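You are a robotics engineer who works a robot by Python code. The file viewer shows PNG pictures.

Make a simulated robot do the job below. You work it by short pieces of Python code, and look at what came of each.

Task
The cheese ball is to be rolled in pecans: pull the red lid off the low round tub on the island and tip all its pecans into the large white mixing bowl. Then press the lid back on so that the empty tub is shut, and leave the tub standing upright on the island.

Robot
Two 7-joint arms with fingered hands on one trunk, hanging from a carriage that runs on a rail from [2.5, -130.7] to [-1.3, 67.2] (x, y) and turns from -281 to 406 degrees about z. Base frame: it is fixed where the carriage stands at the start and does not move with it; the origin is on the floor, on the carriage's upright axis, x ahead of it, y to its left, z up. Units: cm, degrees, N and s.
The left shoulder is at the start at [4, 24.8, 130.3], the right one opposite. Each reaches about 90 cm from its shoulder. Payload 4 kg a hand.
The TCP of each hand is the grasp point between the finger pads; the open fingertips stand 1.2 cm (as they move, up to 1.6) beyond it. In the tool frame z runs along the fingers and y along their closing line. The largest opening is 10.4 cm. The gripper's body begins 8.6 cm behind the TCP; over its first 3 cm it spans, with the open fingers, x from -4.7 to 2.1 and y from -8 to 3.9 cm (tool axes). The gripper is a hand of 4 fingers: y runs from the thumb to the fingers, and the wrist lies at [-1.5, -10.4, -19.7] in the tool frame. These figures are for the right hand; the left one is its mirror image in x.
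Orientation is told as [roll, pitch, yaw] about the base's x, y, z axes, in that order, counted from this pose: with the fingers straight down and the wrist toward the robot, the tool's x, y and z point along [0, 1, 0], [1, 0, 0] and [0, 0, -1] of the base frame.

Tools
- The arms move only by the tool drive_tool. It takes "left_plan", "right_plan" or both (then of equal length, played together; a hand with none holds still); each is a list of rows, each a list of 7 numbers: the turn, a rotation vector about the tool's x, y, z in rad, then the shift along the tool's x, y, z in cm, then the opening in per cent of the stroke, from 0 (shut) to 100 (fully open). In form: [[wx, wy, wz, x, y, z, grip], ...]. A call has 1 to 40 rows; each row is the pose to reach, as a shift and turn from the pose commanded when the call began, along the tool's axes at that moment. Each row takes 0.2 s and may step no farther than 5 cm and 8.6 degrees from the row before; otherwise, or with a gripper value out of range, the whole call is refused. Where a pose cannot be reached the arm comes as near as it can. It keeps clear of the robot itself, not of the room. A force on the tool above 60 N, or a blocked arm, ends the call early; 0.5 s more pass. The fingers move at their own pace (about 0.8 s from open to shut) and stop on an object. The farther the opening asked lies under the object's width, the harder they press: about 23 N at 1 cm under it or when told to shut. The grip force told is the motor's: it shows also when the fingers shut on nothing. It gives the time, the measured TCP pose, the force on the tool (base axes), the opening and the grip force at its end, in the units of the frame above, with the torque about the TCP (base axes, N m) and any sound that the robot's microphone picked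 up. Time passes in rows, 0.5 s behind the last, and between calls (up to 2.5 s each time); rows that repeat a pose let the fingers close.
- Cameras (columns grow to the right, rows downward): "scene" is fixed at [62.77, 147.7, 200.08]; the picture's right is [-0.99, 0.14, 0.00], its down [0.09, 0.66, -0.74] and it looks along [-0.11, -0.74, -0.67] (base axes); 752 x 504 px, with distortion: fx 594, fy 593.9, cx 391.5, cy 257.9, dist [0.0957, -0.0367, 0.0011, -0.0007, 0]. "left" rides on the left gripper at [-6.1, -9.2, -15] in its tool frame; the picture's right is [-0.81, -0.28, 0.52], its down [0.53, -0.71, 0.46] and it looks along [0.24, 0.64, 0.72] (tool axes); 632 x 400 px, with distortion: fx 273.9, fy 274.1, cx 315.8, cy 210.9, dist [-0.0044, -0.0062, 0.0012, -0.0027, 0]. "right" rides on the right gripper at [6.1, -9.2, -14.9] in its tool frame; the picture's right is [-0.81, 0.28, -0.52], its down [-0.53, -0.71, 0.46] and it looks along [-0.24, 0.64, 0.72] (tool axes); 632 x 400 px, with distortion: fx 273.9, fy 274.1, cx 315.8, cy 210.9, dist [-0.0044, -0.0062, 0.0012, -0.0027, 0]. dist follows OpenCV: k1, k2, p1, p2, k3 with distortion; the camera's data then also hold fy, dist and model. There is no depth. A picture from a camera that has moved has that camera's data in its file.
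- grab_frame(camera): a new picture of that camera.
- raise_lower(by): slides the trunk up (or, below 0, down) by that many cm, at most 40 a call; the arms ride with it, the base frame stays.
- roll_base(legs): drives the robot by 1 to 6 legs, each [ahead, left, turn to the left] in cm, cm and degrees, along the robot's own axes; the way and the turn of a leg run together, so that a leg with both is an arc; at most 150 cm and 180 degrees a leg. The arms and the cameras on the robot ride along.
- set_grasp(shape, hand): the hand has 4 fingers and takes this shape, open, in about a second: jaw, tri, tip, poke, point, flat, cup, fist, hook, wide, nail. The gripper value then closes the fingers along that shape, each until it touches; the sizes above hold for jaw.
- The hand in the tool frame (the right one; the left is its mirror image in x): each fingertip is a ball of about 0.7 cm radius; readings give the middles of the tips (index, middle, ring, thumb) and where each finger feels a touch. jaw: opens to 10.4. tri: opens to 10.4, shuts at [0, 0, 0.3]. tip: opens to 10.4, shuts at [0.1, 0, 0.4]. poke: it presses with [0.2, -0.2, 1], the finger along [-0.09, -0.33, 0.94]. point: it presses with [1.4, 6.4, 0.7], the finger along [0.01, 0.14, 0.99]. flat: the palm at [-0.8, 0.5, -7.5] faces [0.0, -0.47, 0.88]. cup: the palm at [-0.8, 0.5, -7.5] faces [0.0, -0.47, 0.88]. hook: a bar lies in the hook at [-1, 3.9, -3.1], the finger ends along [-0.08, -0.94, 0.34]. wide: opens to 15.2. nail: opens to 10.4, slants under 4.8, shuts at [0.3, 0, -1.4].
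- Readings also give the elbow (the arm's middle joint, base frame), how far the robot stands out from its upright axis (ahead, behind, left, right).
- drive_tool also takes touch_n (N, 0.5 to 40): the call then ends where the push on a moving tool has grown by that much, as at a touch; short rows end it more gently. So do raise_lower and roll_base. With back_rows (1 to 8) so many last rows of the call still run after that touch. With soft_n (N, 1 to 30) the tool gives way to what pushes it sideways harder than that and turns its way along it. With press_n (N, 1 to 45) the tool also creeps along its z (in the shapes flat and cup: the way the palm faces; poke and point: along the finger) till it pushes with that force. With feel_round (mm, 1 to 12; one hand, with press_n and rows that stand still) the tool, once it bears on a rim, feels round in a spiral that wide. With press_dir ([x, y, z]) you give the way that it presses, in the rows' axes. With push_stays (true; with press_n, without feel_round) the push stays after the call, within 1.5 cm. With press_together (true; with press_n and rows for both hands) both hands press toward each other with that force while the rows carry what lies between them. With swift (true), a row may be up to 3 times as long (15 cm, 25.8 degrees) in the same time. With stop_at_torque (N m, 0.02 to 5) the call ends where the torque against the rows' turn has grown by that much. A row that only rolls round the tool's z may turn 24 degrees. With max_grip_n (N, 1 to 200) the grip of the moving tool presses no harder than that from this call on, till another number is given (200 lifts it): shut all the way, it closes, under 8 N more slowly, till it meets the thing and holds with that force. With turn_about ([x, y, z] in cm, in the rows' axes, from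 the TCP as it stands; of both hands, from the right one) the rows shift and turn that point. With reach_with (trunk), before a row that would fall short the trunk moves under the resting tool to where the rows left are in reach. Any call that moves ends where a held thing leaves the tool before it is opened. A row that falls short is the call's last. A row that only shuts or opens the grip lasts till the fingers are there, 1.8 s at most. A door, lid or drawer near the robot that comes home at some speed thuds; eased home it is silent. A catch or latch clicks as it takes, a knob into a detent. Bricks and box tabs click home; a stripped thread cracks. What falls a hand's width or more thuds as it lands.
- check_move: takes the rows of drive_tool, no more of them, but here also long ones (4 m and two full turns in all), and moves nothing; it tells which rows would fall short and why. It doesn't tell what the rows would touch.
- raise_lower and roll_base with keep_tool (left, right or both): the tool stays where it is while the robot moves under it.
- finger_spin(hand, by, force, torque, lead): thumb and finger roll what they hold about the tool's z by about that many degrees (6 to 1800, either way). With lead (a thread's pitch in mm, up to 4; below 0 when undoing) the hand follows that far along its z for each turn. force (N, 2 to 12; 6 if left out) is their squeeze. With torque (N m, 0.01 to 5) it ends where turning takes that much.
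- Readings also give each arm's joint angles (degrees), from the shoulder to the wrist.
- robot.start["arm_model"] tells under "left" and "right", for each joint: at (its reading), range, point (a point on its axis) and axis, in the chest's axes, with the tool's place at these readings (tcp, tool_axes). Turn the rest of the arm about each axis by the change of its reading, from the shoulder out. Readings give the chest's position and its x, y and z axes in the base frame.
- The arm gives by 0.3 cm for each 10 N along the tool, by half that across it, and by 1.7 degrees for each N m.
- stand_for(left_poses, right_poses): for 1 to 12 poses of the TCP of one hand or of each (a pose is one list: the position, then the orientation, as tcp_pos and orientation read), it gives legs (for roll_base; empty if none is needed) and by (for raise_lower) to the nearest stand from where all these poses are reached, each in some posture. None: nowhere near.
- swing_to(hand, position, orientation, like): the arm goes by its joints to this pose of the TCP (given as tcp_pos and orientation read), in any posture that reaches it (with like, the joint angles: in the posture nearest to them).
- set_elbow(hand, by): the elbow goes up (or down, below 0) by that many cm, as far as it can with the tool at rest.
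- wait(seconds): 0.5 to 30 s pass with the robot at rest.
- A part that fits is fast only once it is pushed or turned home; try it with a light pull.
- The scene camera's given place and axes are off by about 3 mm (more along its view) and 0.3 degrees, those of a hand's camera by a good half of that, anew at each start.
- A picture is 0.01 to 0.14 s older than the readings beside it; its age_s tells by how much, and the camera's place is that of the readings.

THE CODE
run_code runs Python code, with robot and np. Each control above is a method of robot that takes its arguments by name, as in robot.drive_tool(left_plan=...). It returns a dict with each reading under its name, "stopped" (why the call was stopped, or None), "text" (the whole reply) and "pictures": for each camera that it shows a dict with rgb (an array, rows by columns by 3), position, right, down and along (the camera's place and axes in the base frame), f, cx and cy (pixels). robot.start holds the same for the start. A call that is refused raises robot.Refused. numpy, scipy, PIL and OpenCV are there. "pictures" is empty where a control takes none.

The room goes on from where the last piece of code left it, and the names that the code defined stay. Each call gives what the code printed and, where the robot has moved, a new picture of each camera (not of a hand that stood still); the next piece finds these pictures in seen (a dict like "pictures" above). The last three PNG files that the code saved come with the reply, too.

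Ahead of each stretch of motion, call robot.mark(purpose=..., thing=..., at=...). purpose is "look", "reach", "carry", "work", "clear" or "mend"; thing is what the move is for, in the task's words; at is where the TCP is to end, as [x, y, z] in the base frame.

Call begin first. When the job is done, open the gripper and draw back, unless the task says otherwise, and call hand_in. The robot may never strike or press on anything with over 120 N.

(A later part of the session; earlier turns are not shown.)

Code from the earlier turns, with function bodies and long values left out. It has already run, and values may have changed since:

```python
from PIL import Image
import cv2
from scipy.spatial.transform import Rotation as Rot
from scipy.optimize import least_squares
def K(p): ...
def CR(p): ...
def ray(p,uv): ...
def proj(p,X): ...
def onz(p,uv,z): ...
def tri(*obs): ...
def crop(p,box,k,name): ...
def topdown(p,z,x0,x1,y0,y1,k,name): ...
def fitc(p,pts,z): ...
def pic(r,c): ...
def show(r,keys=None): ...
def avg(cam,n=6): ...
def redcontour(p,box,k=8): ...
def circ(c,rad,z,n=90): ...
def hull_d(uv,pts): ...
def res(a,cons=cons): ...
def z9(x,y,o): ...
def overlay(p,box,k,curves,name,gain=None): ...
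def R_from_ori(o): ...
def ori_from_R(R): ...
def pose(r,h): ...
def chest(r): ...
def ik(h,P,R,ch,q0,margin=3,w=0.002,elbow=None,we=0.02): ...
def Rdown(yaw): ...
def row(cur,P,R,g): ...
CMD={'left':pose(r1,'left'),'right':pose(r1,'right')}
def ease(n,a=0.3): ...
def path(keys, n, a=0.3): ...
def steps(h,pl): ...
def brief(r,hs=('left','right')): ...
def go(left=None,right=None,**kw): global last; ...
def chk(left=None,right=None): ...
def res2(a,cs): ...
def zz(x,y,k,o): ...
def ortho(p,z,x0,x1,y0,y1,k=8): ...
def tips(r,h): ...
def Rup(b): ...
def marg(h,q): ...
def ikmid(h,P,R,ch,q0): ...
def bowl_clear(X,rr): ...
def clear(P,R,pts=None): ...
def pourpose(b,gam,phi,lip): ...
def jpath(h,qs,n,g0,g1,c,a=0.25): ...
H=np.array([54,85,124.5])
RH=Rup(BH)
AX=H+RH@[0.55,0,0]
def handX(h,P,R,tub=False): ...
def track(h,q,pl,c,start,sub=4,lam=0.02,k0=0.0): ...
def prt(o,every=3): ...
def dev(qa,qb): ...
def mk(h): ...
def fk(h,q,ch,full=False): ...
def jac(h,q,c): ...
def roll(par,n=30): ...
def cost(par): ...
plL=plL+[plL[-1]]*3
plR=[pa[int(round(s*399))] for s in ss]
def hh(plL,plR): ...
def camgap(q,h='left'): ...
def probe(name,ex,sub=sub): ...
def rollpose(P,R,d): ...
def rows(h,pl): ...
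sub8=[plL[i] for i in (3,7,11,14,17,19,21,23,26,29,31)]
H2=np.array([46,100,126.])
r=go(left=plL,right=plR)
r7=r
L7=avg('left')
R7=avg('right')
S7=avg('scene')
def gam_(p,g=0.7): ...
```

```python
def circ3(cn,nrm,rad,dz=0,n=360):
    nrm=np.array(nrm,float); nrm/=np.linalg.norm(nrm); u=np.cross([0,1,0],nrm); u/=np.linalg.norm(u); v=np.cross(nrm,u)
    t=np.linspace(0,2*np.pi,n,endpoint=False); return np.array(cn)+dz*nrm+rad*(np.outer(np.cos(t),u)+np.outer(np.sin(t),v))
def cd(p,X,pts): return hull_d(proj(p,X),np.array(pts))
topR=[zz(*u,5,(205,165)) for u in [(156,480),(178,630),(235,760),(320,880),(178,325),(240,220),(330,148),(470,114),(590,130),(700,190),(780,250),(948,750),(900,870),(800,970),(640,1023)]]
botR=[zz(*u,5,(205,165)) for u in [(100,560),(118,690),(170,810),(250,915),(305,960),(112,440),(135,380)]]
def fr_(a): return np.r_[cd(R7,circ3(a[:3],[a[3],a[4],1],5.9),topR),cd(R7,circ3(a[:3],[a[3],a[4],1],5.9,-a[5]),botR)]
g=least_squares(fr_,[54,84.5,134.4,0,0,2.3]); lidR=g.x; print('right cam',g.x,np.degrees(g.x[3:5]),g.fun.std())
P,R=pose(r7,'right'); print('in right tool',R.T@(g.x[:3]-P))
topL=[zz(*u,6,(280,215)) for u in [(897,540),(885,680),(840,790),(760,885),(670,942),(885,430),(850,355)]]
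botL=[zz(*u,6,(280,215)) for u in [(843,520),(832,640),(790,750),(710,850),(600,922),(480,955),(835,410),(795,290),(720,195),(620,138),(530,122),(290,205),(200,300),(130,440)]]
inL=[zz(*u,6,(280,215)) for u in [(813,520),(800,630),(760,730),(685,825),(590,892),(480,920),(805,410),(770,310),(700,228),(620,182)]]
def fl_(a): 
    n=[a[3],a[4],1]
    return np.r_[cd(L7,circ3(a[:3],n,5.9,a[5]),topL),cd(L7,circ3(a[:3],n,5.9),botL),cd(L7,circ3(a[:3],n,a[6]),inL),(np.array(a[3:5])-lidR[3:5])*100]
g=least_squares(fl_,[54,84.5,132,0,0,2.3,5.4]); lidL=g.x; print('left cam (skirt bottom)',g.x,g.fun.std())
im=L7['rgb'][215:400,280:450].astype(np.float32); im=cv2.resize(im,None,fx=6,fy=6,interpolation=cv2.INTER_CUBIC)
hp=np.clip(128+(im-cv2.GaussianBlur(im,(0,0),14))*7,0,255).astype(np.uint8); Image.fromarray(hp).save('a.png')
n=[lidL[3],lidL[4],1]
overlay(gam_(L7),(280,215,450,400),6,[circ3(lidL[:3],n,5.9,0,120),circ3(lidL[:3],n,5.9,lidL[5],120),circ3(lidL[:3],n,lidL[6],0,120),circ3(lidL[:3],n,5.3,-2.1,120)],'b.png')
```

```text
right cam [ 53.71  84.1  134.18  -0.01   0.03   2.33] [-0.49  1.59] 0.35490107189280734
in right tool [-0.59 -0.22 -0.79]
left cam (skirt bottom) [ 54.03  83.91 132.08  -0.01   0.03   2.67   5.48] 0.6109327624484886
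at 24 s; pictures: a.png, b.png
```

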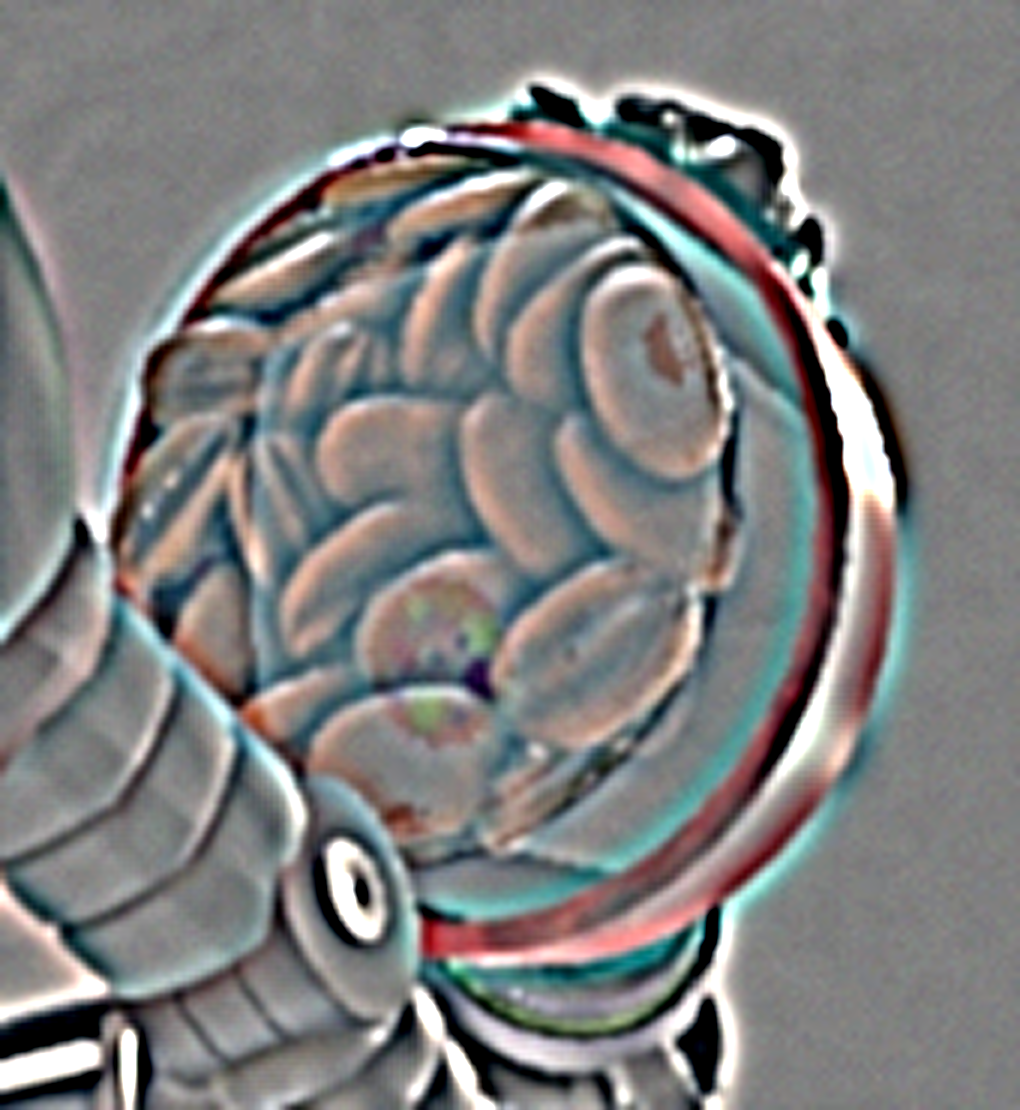

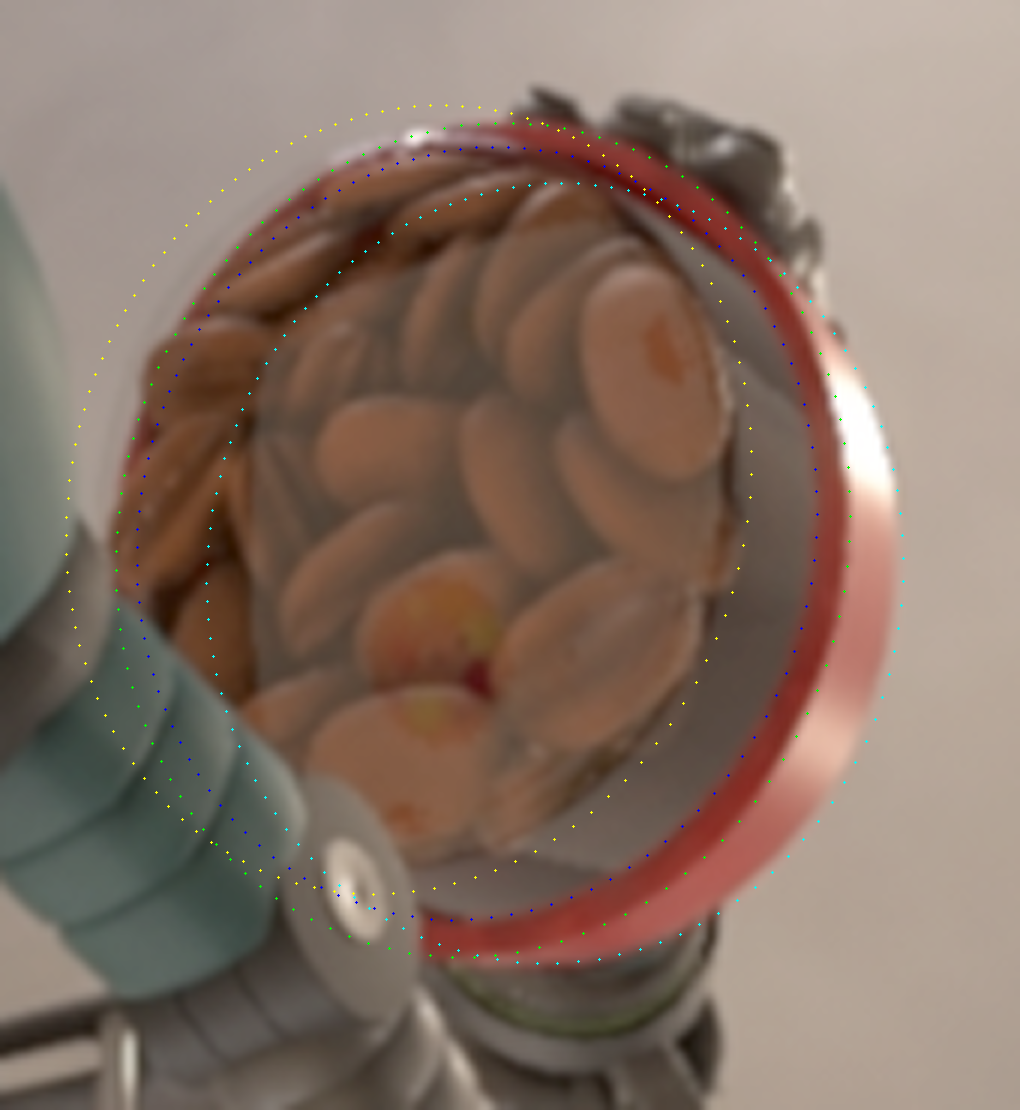

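```python
tb=[zz(*u,6,(280,215)) for u in [(150,318),(195,255),(260,190),(340,150),(620,205),(690,290),(730,400),(728,520),(700,630),(640,730),(560,810),(490,850)]]
g=least_squares(lambda a:cd(L7,circ3(lidL[:3],n,a[0],-a[1]),tb),[5,2]); print(g.x,g.fun.round(1))
tubr,tubd=g.x
p=dict(L7); p['rgb']=np.clip((L7['rgb'].astype(float)-L7['rgb'][250,300])*6+128,0,255).astype(np.uint8)
overlay(p,(280,215,380,315),10,[circ3(lidL[:3],n,tubr,-tubd,120)],'a.png')
crop(p,(280,215,380,315),10,'b.png')
print(pose(r7,'left')[0],CMD['left'][0],pose(r7,'right')[0],CMD['right'][0],AX)
```

```text
[4.99 1.83] [ 0.  -0.1  0.4 -0.  -0.9 -0.3  0.4 -0.2  0.  -0.3  0.2  0.6]
[ 54.1   85.17 124.45] [ 54.   85.  124.5] [ 53.48  84.68 133.39] [ 53.49  84.88 133.  ] [ 53.86  84.47 124.5 ]
at 24 s; pictures: a.png, b.png
```

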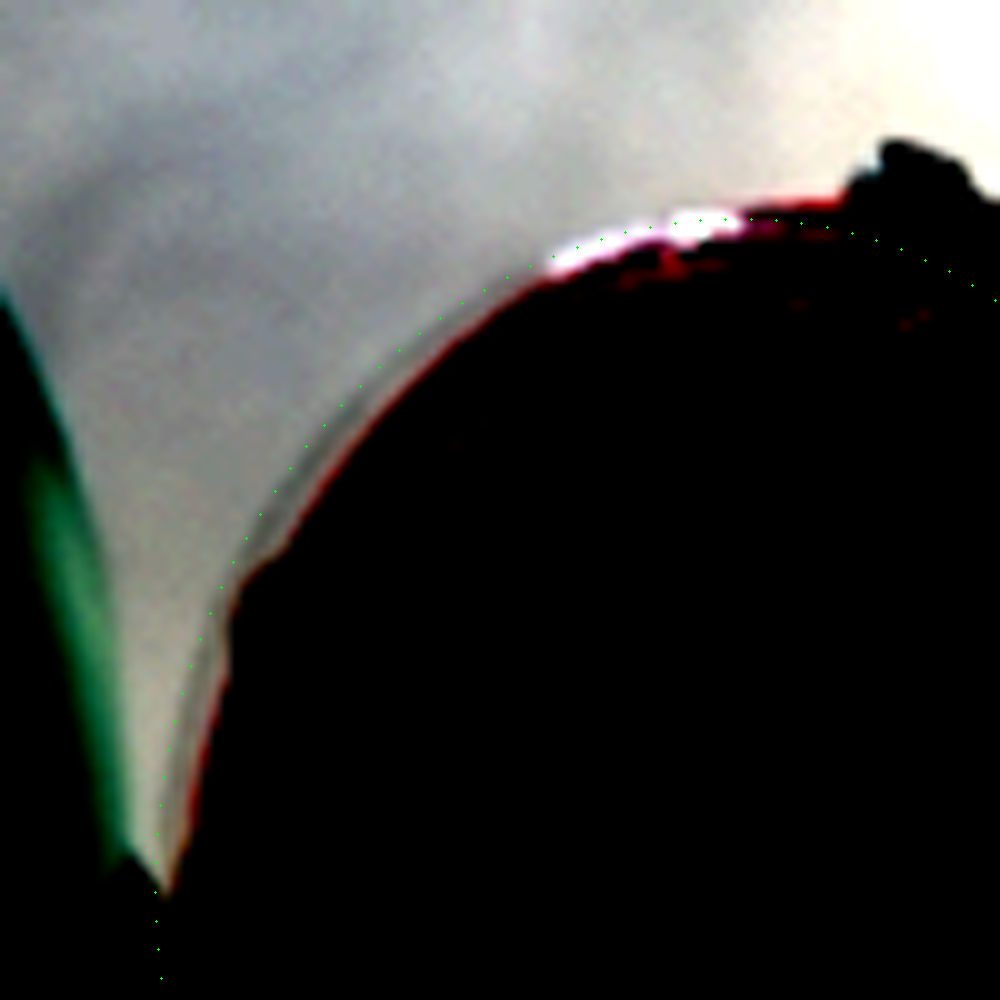

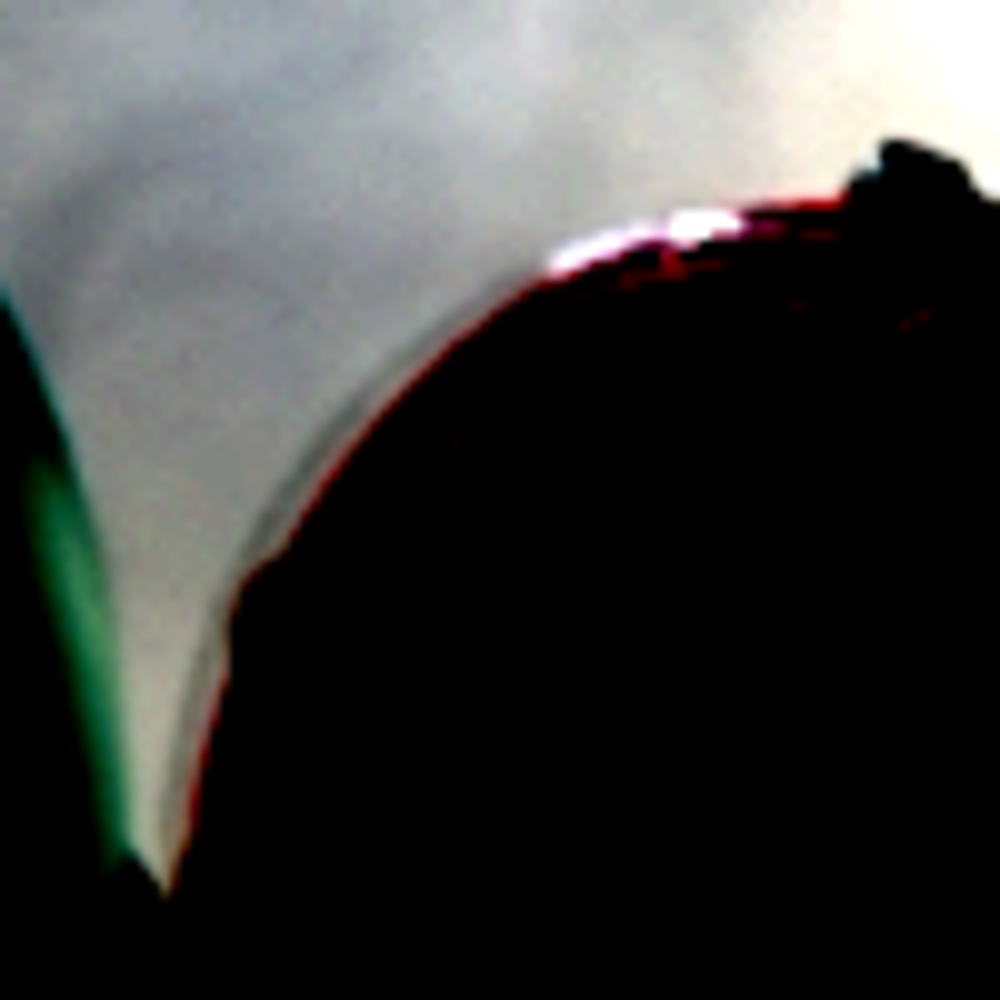

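```python
def rot_about(P,R,C,rv,dP):
    D=Rot.from_rotvec(rv).as_matrix(); return C+D@(P-C)+dP,D@R
Csk=np.array([53.94,84.03,132.07])
Pc,Rc=CMD['right']; Pm_,Rm_=pose(r7,'right')
nl=np.array([lidR[3],lidR[4],1]); nl/=np.linalg.norm(nl); print(nl)
rv=np.cross(nl,pose(r7,'left')[1][:,2])*0.9; print(np.degrees(rv))
PRg,RRg=rot_about(Pc,Rc,Csk+(Pc-Pm_),rv,np.array([-0.06,0.63,-6.27]))
plR=path([(Pc,Rc,0),(PRg+[0,0,3],RRg,0),(PRg,RRg,0)],6)
plL=[(H,RH,g) for g in np.linspace(98,82,6)]
_=chk(left=plL,right=plR)
robot.mark(purpose='carry',thing='shut tub, into the left hand',at=[float(x) for x in PRg])
r=go(left=plL,right=plR); brief(r); r8=r
L8=avg('left'); R8=avg('right'); S8=avg('scene')
crop(gam_(L8),(240,130,450,400),4,'a.png'); crop(gam_(S8),(325,260,465,410),6,'c.png')
```

```text
[-0.01  0.03  1.  ]
[1.69 0.37 0.  ]
L steps (np.float64(0.0), np.float64(0.0))
R steps (np.float64(1.36), np.float64(0.72))
every row is in reach
left fingertips at the last pose, as now bent (base frame): [[62.2, 83.6, 123.0], [61.9, 81.9, 123.1], [61.4, 80.2, 122.7], [46.0, 87.3, 122.9]]
right fingertips at the last pose, as now bent (base frame): [[57.8, 90.2, 127.2], [58.7, 88.7, 126.9], [59.6, 87.3, 127.0], [48.6, 81.2, 127.0]]
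stopped: None
time_s: 25.9
left_tcp_pos: [54.1, 85.17, 124.45]
left_orientation: [-179.7, 0.0, -14.8]
left_wrist_force: [0.1, 0.4, 0.4]
left_wrist_torque: [0.03, -0.02, 0.02]
left_width: 12.62
left_gripper_force: 0.1
left_shape: wide
left_fingertips: [[-0.58, 6.8, -0.22], [1.03, 6.89, -0.14], [2.61, 7.06, -0.66], [0.01, -6.89, -0.41]]
left_joint angles: [42.1, 25.2, -76.5, 74.1, 66.1, 75.7, 154.1]
left_elbow: [17.68, 106.15, 118.21]
right_tcp_pos: [53.4, 85.41, 127.08]
right_orientation: [1.4, -1.0, 42.0]
right_wrist_force: [0.3, -0.3, -1.9]
right_wrist_torque: [0.01, -0.01, 0.02]
right_width: 10.9
right_gripper_force: 22.8
right_shape: wide
right_fingertips: [[0.58, 6.55, -0.02], [-1.12, 6.2, 0.21], [-2.73, 5.95, 0.12], [0.06, -6.33, -0.01]]
right_touch: [[0.58, 5.79, -0.91], [-1.11, 5.8, 0.25], [-2.53, 5.48, -0.19], [0.15, -5.66, -1.08]]
right_joint angles: [89.3, 14.8, -79.7, 88.3, -115.1, 70.4, -136.9]
right_elbow: [39.15, 42.76, 140.28]
left joints allow a turn about the tool's z of: [90.0, -20.0]
right joints allow a turn about the tool's z of: [110.0, -20.0]
chest position: [-1.35, 66.89, 140.33]
at 26 s; pictures: scene, right, left, a.png, c.png
```

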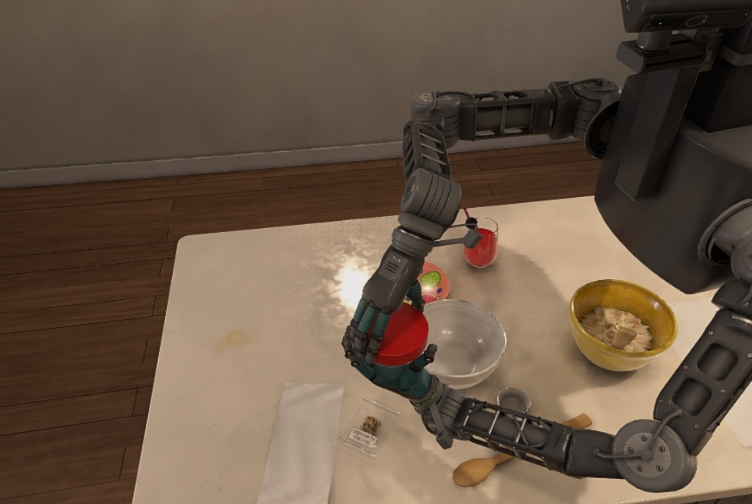

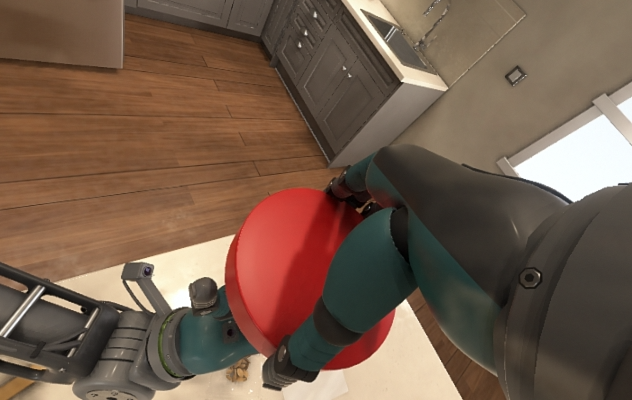

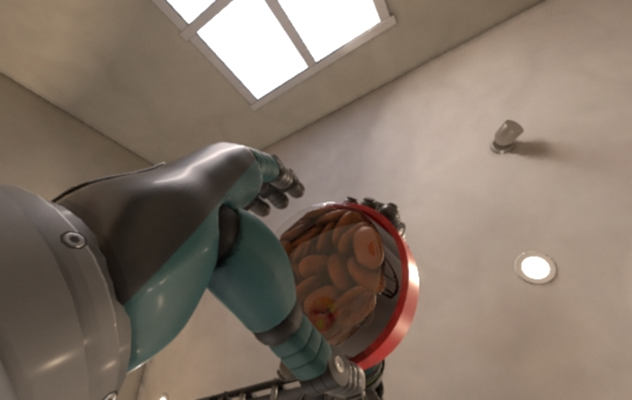

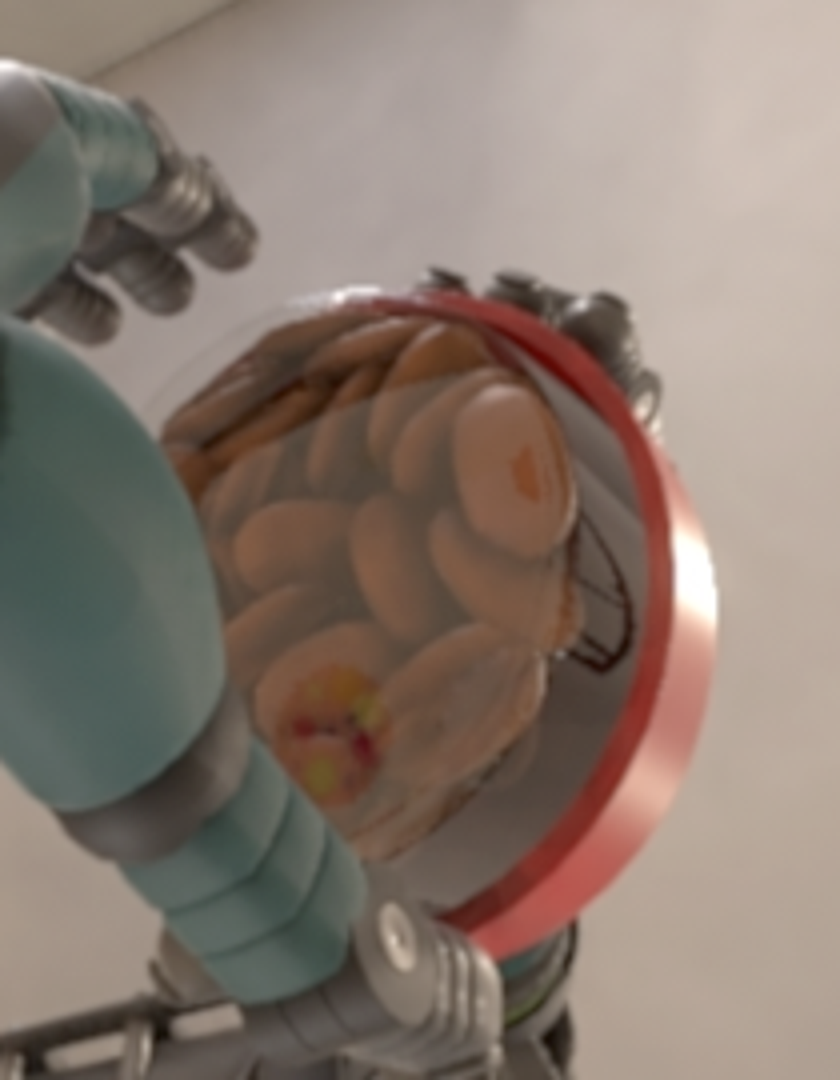

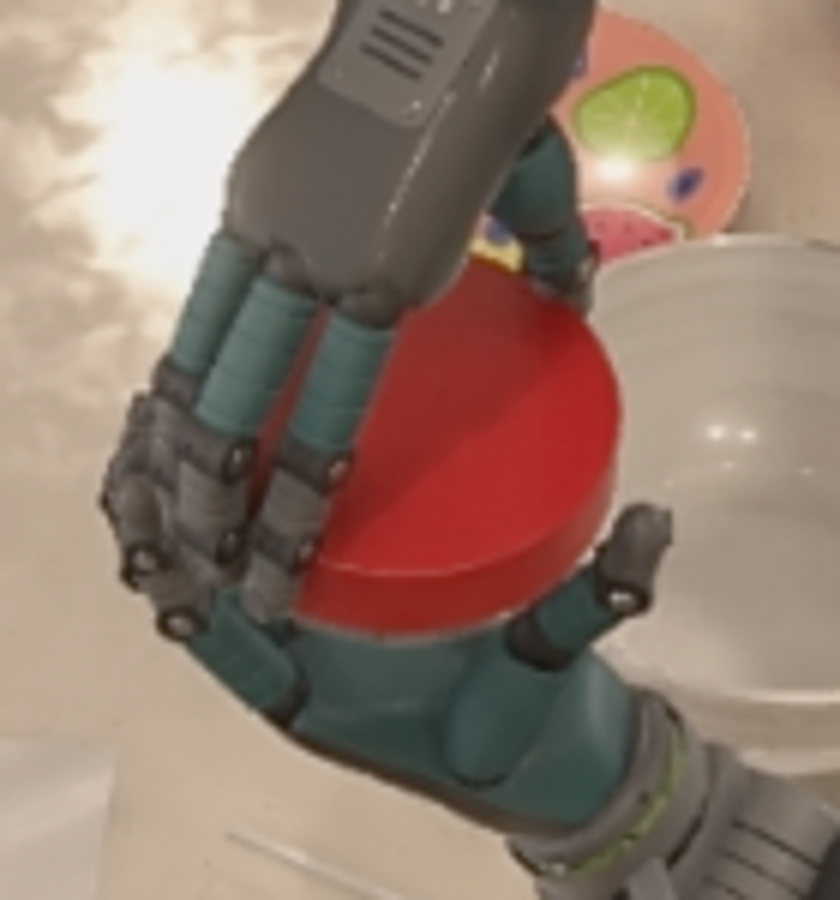

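```python
o8=(240,130)
top8=[zz(*u,4,o8) for u in [(717,620),(706,720),(668,815),(605,895),(530,945)]]
bot8=[zz(*u,4,o8) for u in [(672,580),(660,690),(620,780),(555,865),(490,915),(660,480),(620,400),(550,328),(480,298),(440,292)]]
tb8=[zz(*u,4,o8) for u in [(158,402),(205,358),(260,318),(320,293),(375,287),(530,385),(572,470),(578,540),(560,640),(510,745),(440,825)]]
def f8(a):
    return np.r_[cd(L8,circ3(a[:3],[0,0,1],5.9,2.33),top8),cd(L8,circ3(a[:3],[0,0,1],5.9),bot8),cd(L8,circ3(a[:3],[0,0,1],a[3],-a[4]),tb8),(a[3]-5)*3]
g=least_squares(f8,[54,84.6,125.8,5,1.85]); a=g.x; print(a,g.fun.round(1))
P,R=pose(r8,'left'); print('skirt bottom in left tool',R.T@(a[:3]-P))
Pr,Rr=pose(r8,'right'); print('by right hand',R.T@(Pr+Rr@[-0.55,-0.08,1.33]-P))
overlay(gam_(L8),(240,130,450,400),4,[circ3(a[:3],[0,0,1],5.9,0,120),circ3(a[:3],[0,0,1],5.9,2.33,120),circ3(a[:3],[0,0,1],a[3],-a[4],120),tips(r8,'left'),tips(r8,'right')],'a.png')
print(tips(r8,'left'),tips(r8,'right'))
```

```text
[ 54.    84.58 125.87   4.95   1.66] [ 0.7  0.9  1.3  1.4  0.9 -0.9 -0.1 -0.8 -1.1 -1.5 -0.2 -0.6  0.  -0.  -0.2 -1.  -1.1  0.   1.1  1.5 -1.1  0.4  0.2 -0.4 -0.3  0.3 -0.1]
skirt bottom in left tool [0.59 0.06 1.43]
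by right hand [ 0.27 -0.34  1.29]
[[ 60.82  83.99 124.23]
 [ 60.5   82.41 124.3 ]
 [ 60.26  80.85 123.78]
 [ 47.44  86.92 124.04]] [[ 57.88  90.22 127.23]
 [ 58.76  88.73 126.95]
 [ 59.65  87.37 127.  ]
 [ 48.66  81.22 126.98]]
at 26 s; pictures: a.png
```

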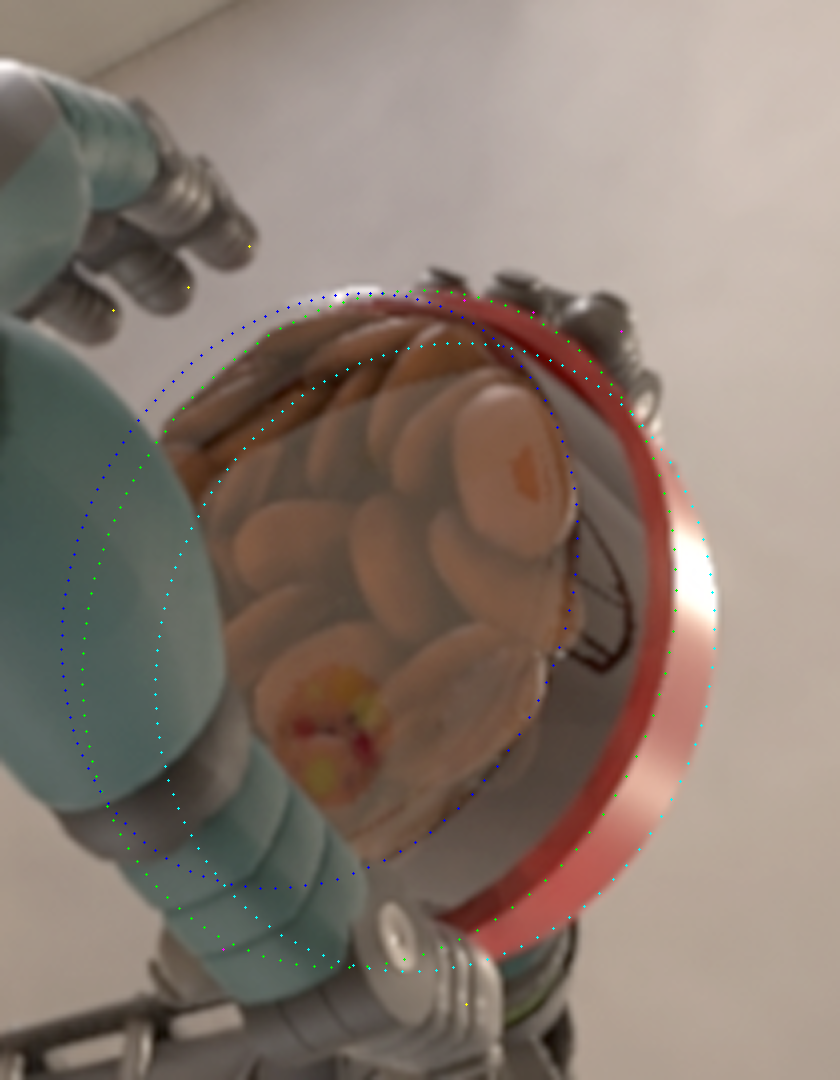

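```python
H=H+[0,0,0.15]
robot.mark(purpose='reach',thing='low round tub, its wall under the lid',at=[float(x) for x in H])
r=go(left=[(H,RH,74),(H,RH,60),(H,RH,0),(H,RH,0),(H,RH,0),(H,RH,0)]); brief(r); r9=r
L9=avg('left'); R9=avg('right'); S9=avg('scene')
crop(gam_(L9),(240,130,450,400),4,'a.png'); crop(gam_(S9),(325,260,465,410),6,'c.png')
```

```text
stopped: None
time_s: 28.4
left_tcp_pos: [54.1, 85.11, 124.44]
left_orientation: [-179.7, -0.1, -14.7]
left_wrist_force: [-2.5, 0.5, -1.2]
left_mean force: [-1.18, -0.16, -0.27]
left_wrist_torque: [-0.02, -0.1, 0.05]
left_width: 8.97
left_gripper_force: 23.0
left_shape: wide
left_fingertips: [[-0.61, 5.13, 0.33], [1.25, 5.15, 0.38], [2.68, 4.81, 0.06], [0.06, -5.77, 0.21]]
left_touch: [[-0.63, 4.66, 0.23], [0.89, 4.78, 0.37], -, [-0.12, -5.2, -0.21]]
left_joint angles: [42.1, 25.0, -76.5, 74.1, 66.1, 75.8, 153.9]
left_elbow: [17.8, 106.16, 118.03]
right_tcp_pos: [53.38, 85.41, 127.13]
right_orientation: [1.5, -0.9, 41.8]
right_wrist_force: [2.4, 0.3, 1.2]
right_mean force: [1.11, -0.25, 0.25]
right_wrist_torque: [0.05, 0.03, -0.05]
right_width: 10.9
right_gripper_force: 23.0
right_shape: wide
right_fingertips: [[0.58, 6.55, -0.02], [-1.13, 6.32, 0.28], [-2.78, 5.99, 0.14], [0.02, -6.37, -0.01]]
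right_touch: [[0.58, 5.82, -0.85], [-1.01, 5.77, 0.22], [-2.63, 5.5, -0.12], [-0.02, -5.7, -1.06]]
right_joint angles: [89.3, 14.8, -79.7, 88.3, -115.1, 70.5, -136.8]
right_elbow: [39.17, 42.83, 140.73]
left joints allow a turn about the tool's z of: [90.0, -20.0]
chest position: [-1.35, 66.89, 140.33]
at 28 s; pictures: scene, left, a.png, c.png
```

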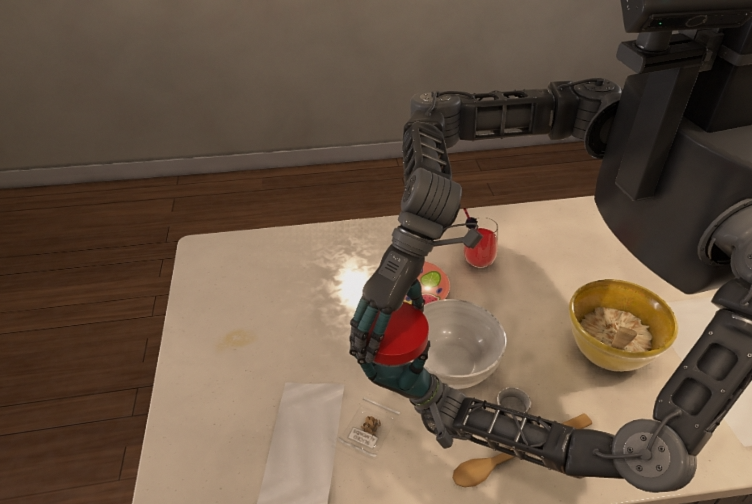

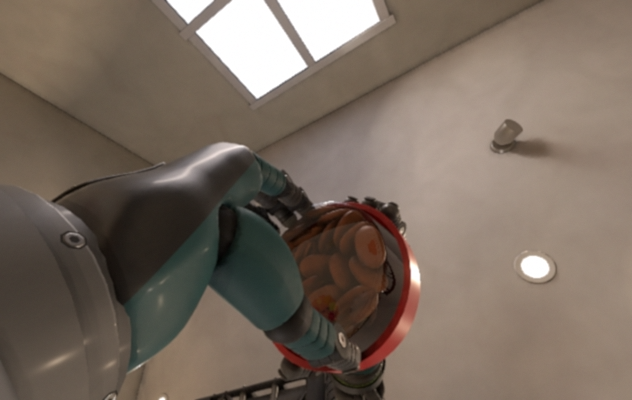

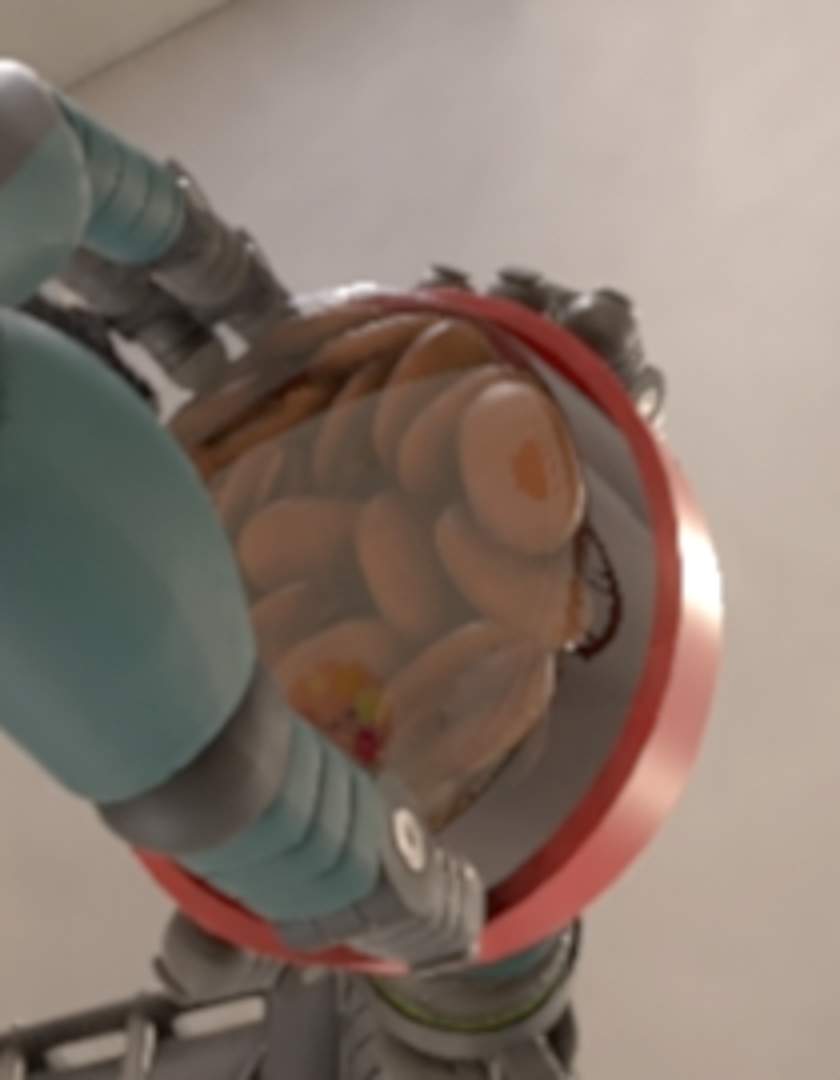

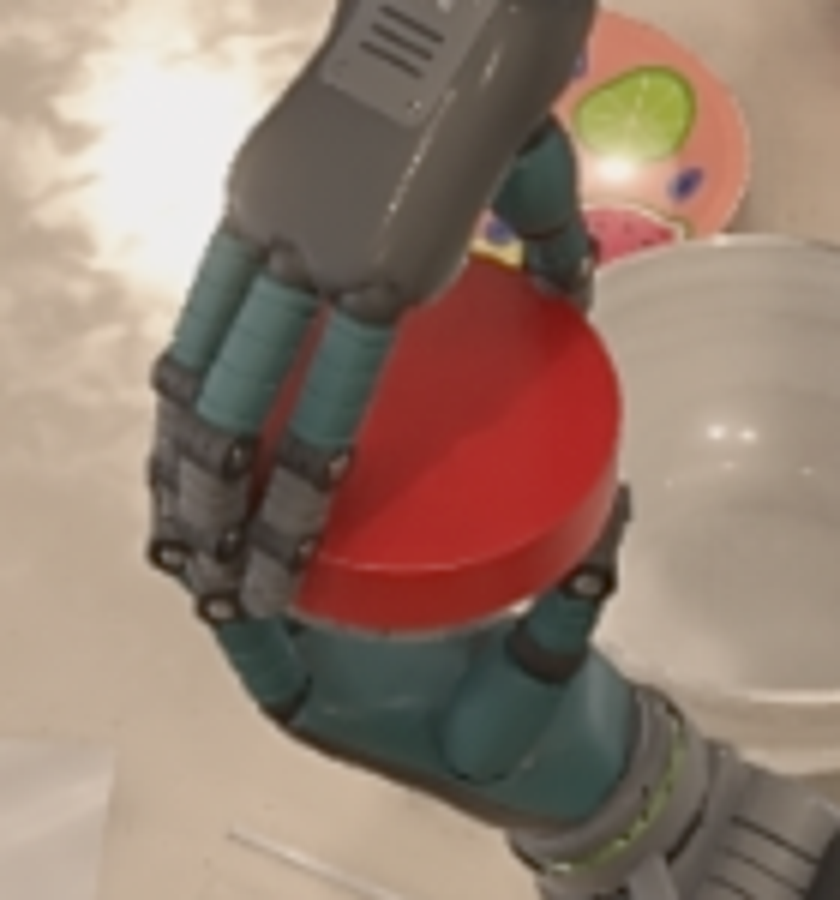

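```python
SEAT=(CMD['right'][0].copy(),CMD['right'][1].copy()); HOLD=(H.copy(),RH.copy())
robot.mark(purpose='work',thing='red lid, pulled off the tub',at=[float(x) for x in SEAT[0]+[0,0,4]])
dzs=[0.15,0.3,0.45,0.6,0.75,0.9,1.05,1.2,1.4,1.6,1.9,2.3,2.8,3.4,4.0]
r=go(right=[(SEAT[0]+[0,0,d],SEAT[1],0) for d in dzs],touch_n=14); brief(r); r10=r
L10=avg('left',3); S10=avg('scene',3)
crop(gam_(L10),(240,130,450,400),4,'a.png'); crop(gam_(S10),(325,260,465,410),6,'c.png')
```

```text
stopped: None
time_s: 31.8
left_tcp_pos: [54.22, 85.03, 124.52]
left_orientation: [-179.7, 0.0, -14.8]
left_wrist_force: [0.3, 0.4, -1.2]
left_wrist_torque: [-0.03, 0.0, 0.03]
left_width: 9.29
left_gripper_force: 22.8
left_shape: wide
left_fingertips: [[-0.74, 4.68, 0.31], [1.09, 4.86, 0.35], [2.82, 4.35, -0.09], [0.02, -5.97, 0.14]]
left_touch: [[-0.57, 4.51, 0.35], [0.88, 4.54, 0.36], [2.48, 3.8, -0.01], [-0.1, -5.57, 0.0]]
left_joint angles: [42.2, 25.2, -76.4, 74.4, 66.2, 75.4, 153.8]
left_elbow: [17.73, 106.34, 118.08]
right_tcp_pos: [53.27, 85.54, 131.15]
right_orientation: [1.4, -1.0, 41.9]
right_wrist_force: [-0.2, 0.0, 1.0]
right_wrist_torque: [0.03, -0.04, 0.02]
right_width: 10.89
right_gripper_force: 23.0
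right_shape: wide
right_fingertips: [[0.51, 6.34, 0.02], [-1.12, 6.2, 0.32], [-2.78, 5.99, 0.14], [0.02, -6.37, -0.01]]
right_touch: [[0.64, 5.86, -0.8], [-1.11, 5.85, 0.3], [-2.63, 5.46, -0.17], [0.03, -5.67, -1.02]]
right_joint angles: [92.0, 13.7, -76.6, 86.6, -112.4, 73.9, -138.7]
right_elbow: [39.16, 43.46, 142.18]
right joints allow a turn about the tool's z of: [100.0, -20.0]
chest position: [-1.35, 66.84, 140.24]
heard: pop
at 33 s; pictures: scene, right, left, a.png, c.png
```

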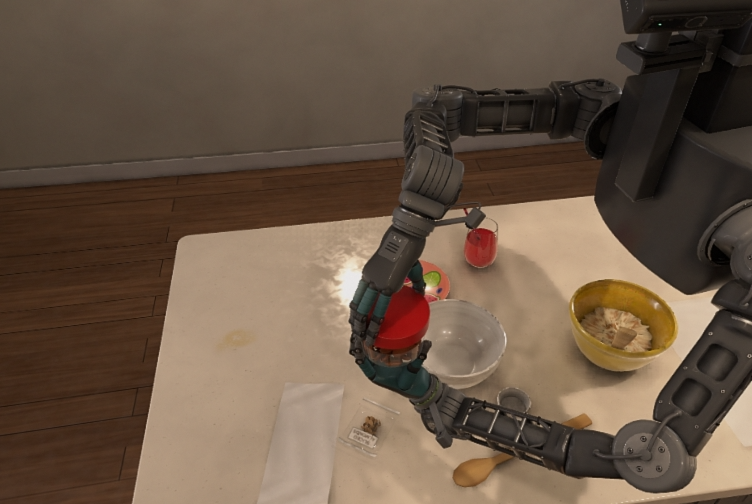

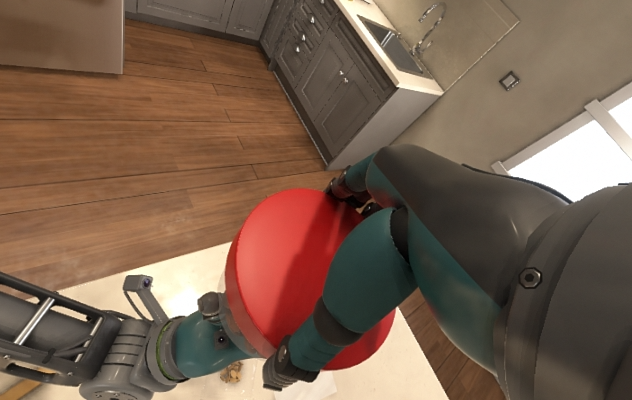

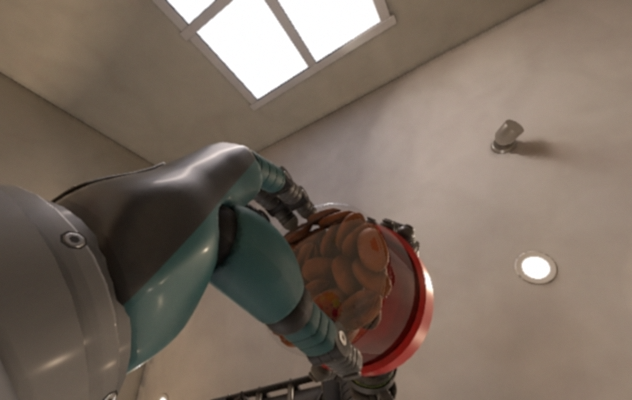

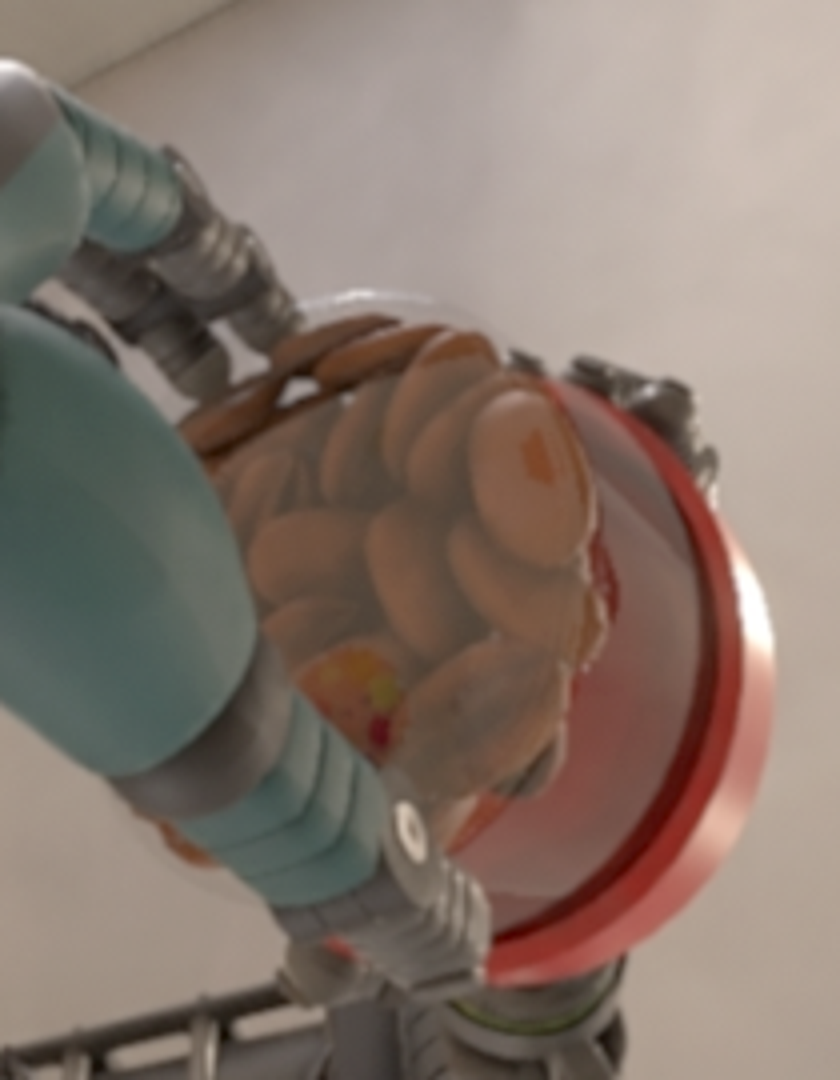

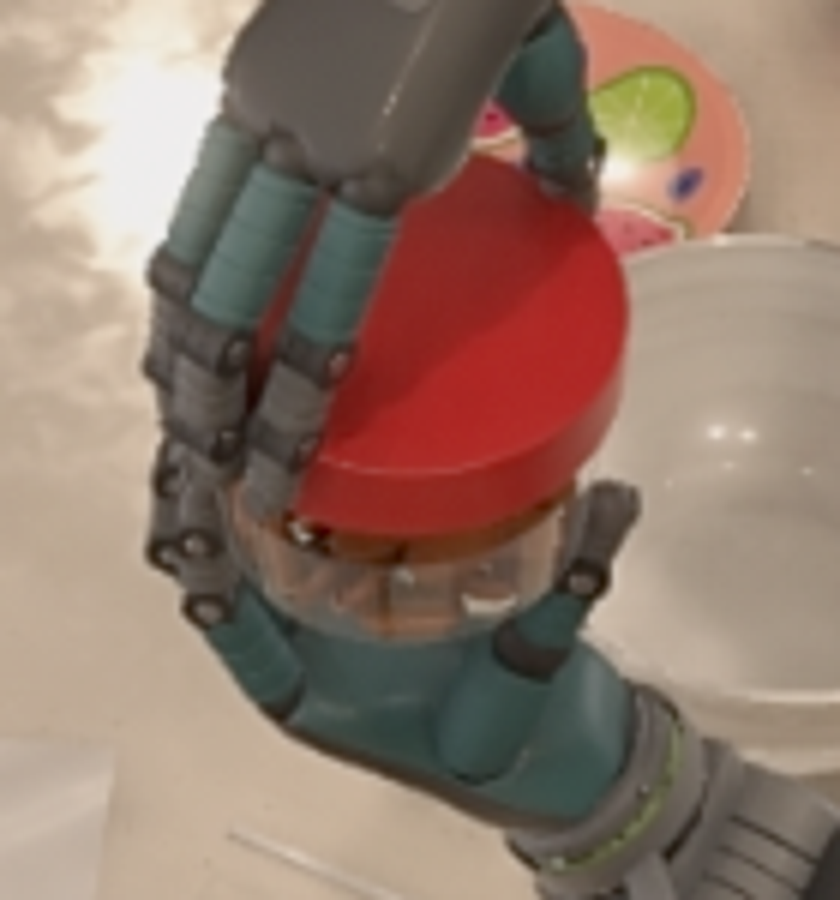

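```python
L10=avg('left',8); R10=avg('right'); S10=avg('scene')
def hpf(p,box,k,name,s=2.0,g=8):
    x0,y0,x1,y1=box; im=cv2.resize(p['rgb'][y0:y1,x0:x1].astype(np.float32),None,fx=k,fy=k,interpolation=cv2.INTER_CUBIC)
    b=cv2.GaussianBlur(im,(0,0),s*k); Image.fromarray(np.clip(b*0.9+20+(im-b)*g,0,255).astype(np.uint8)).save(name)
hpf(L10,(255,190,445,390),5,'a.png',g=5); hpf(L9,(255,190,445,390),5,'b.png',g=5); crop(gam_(R10),(185,230,305,380),7,'c.png')
```

```text
at 38 s; pictures: a.png, b.png, c.png
```

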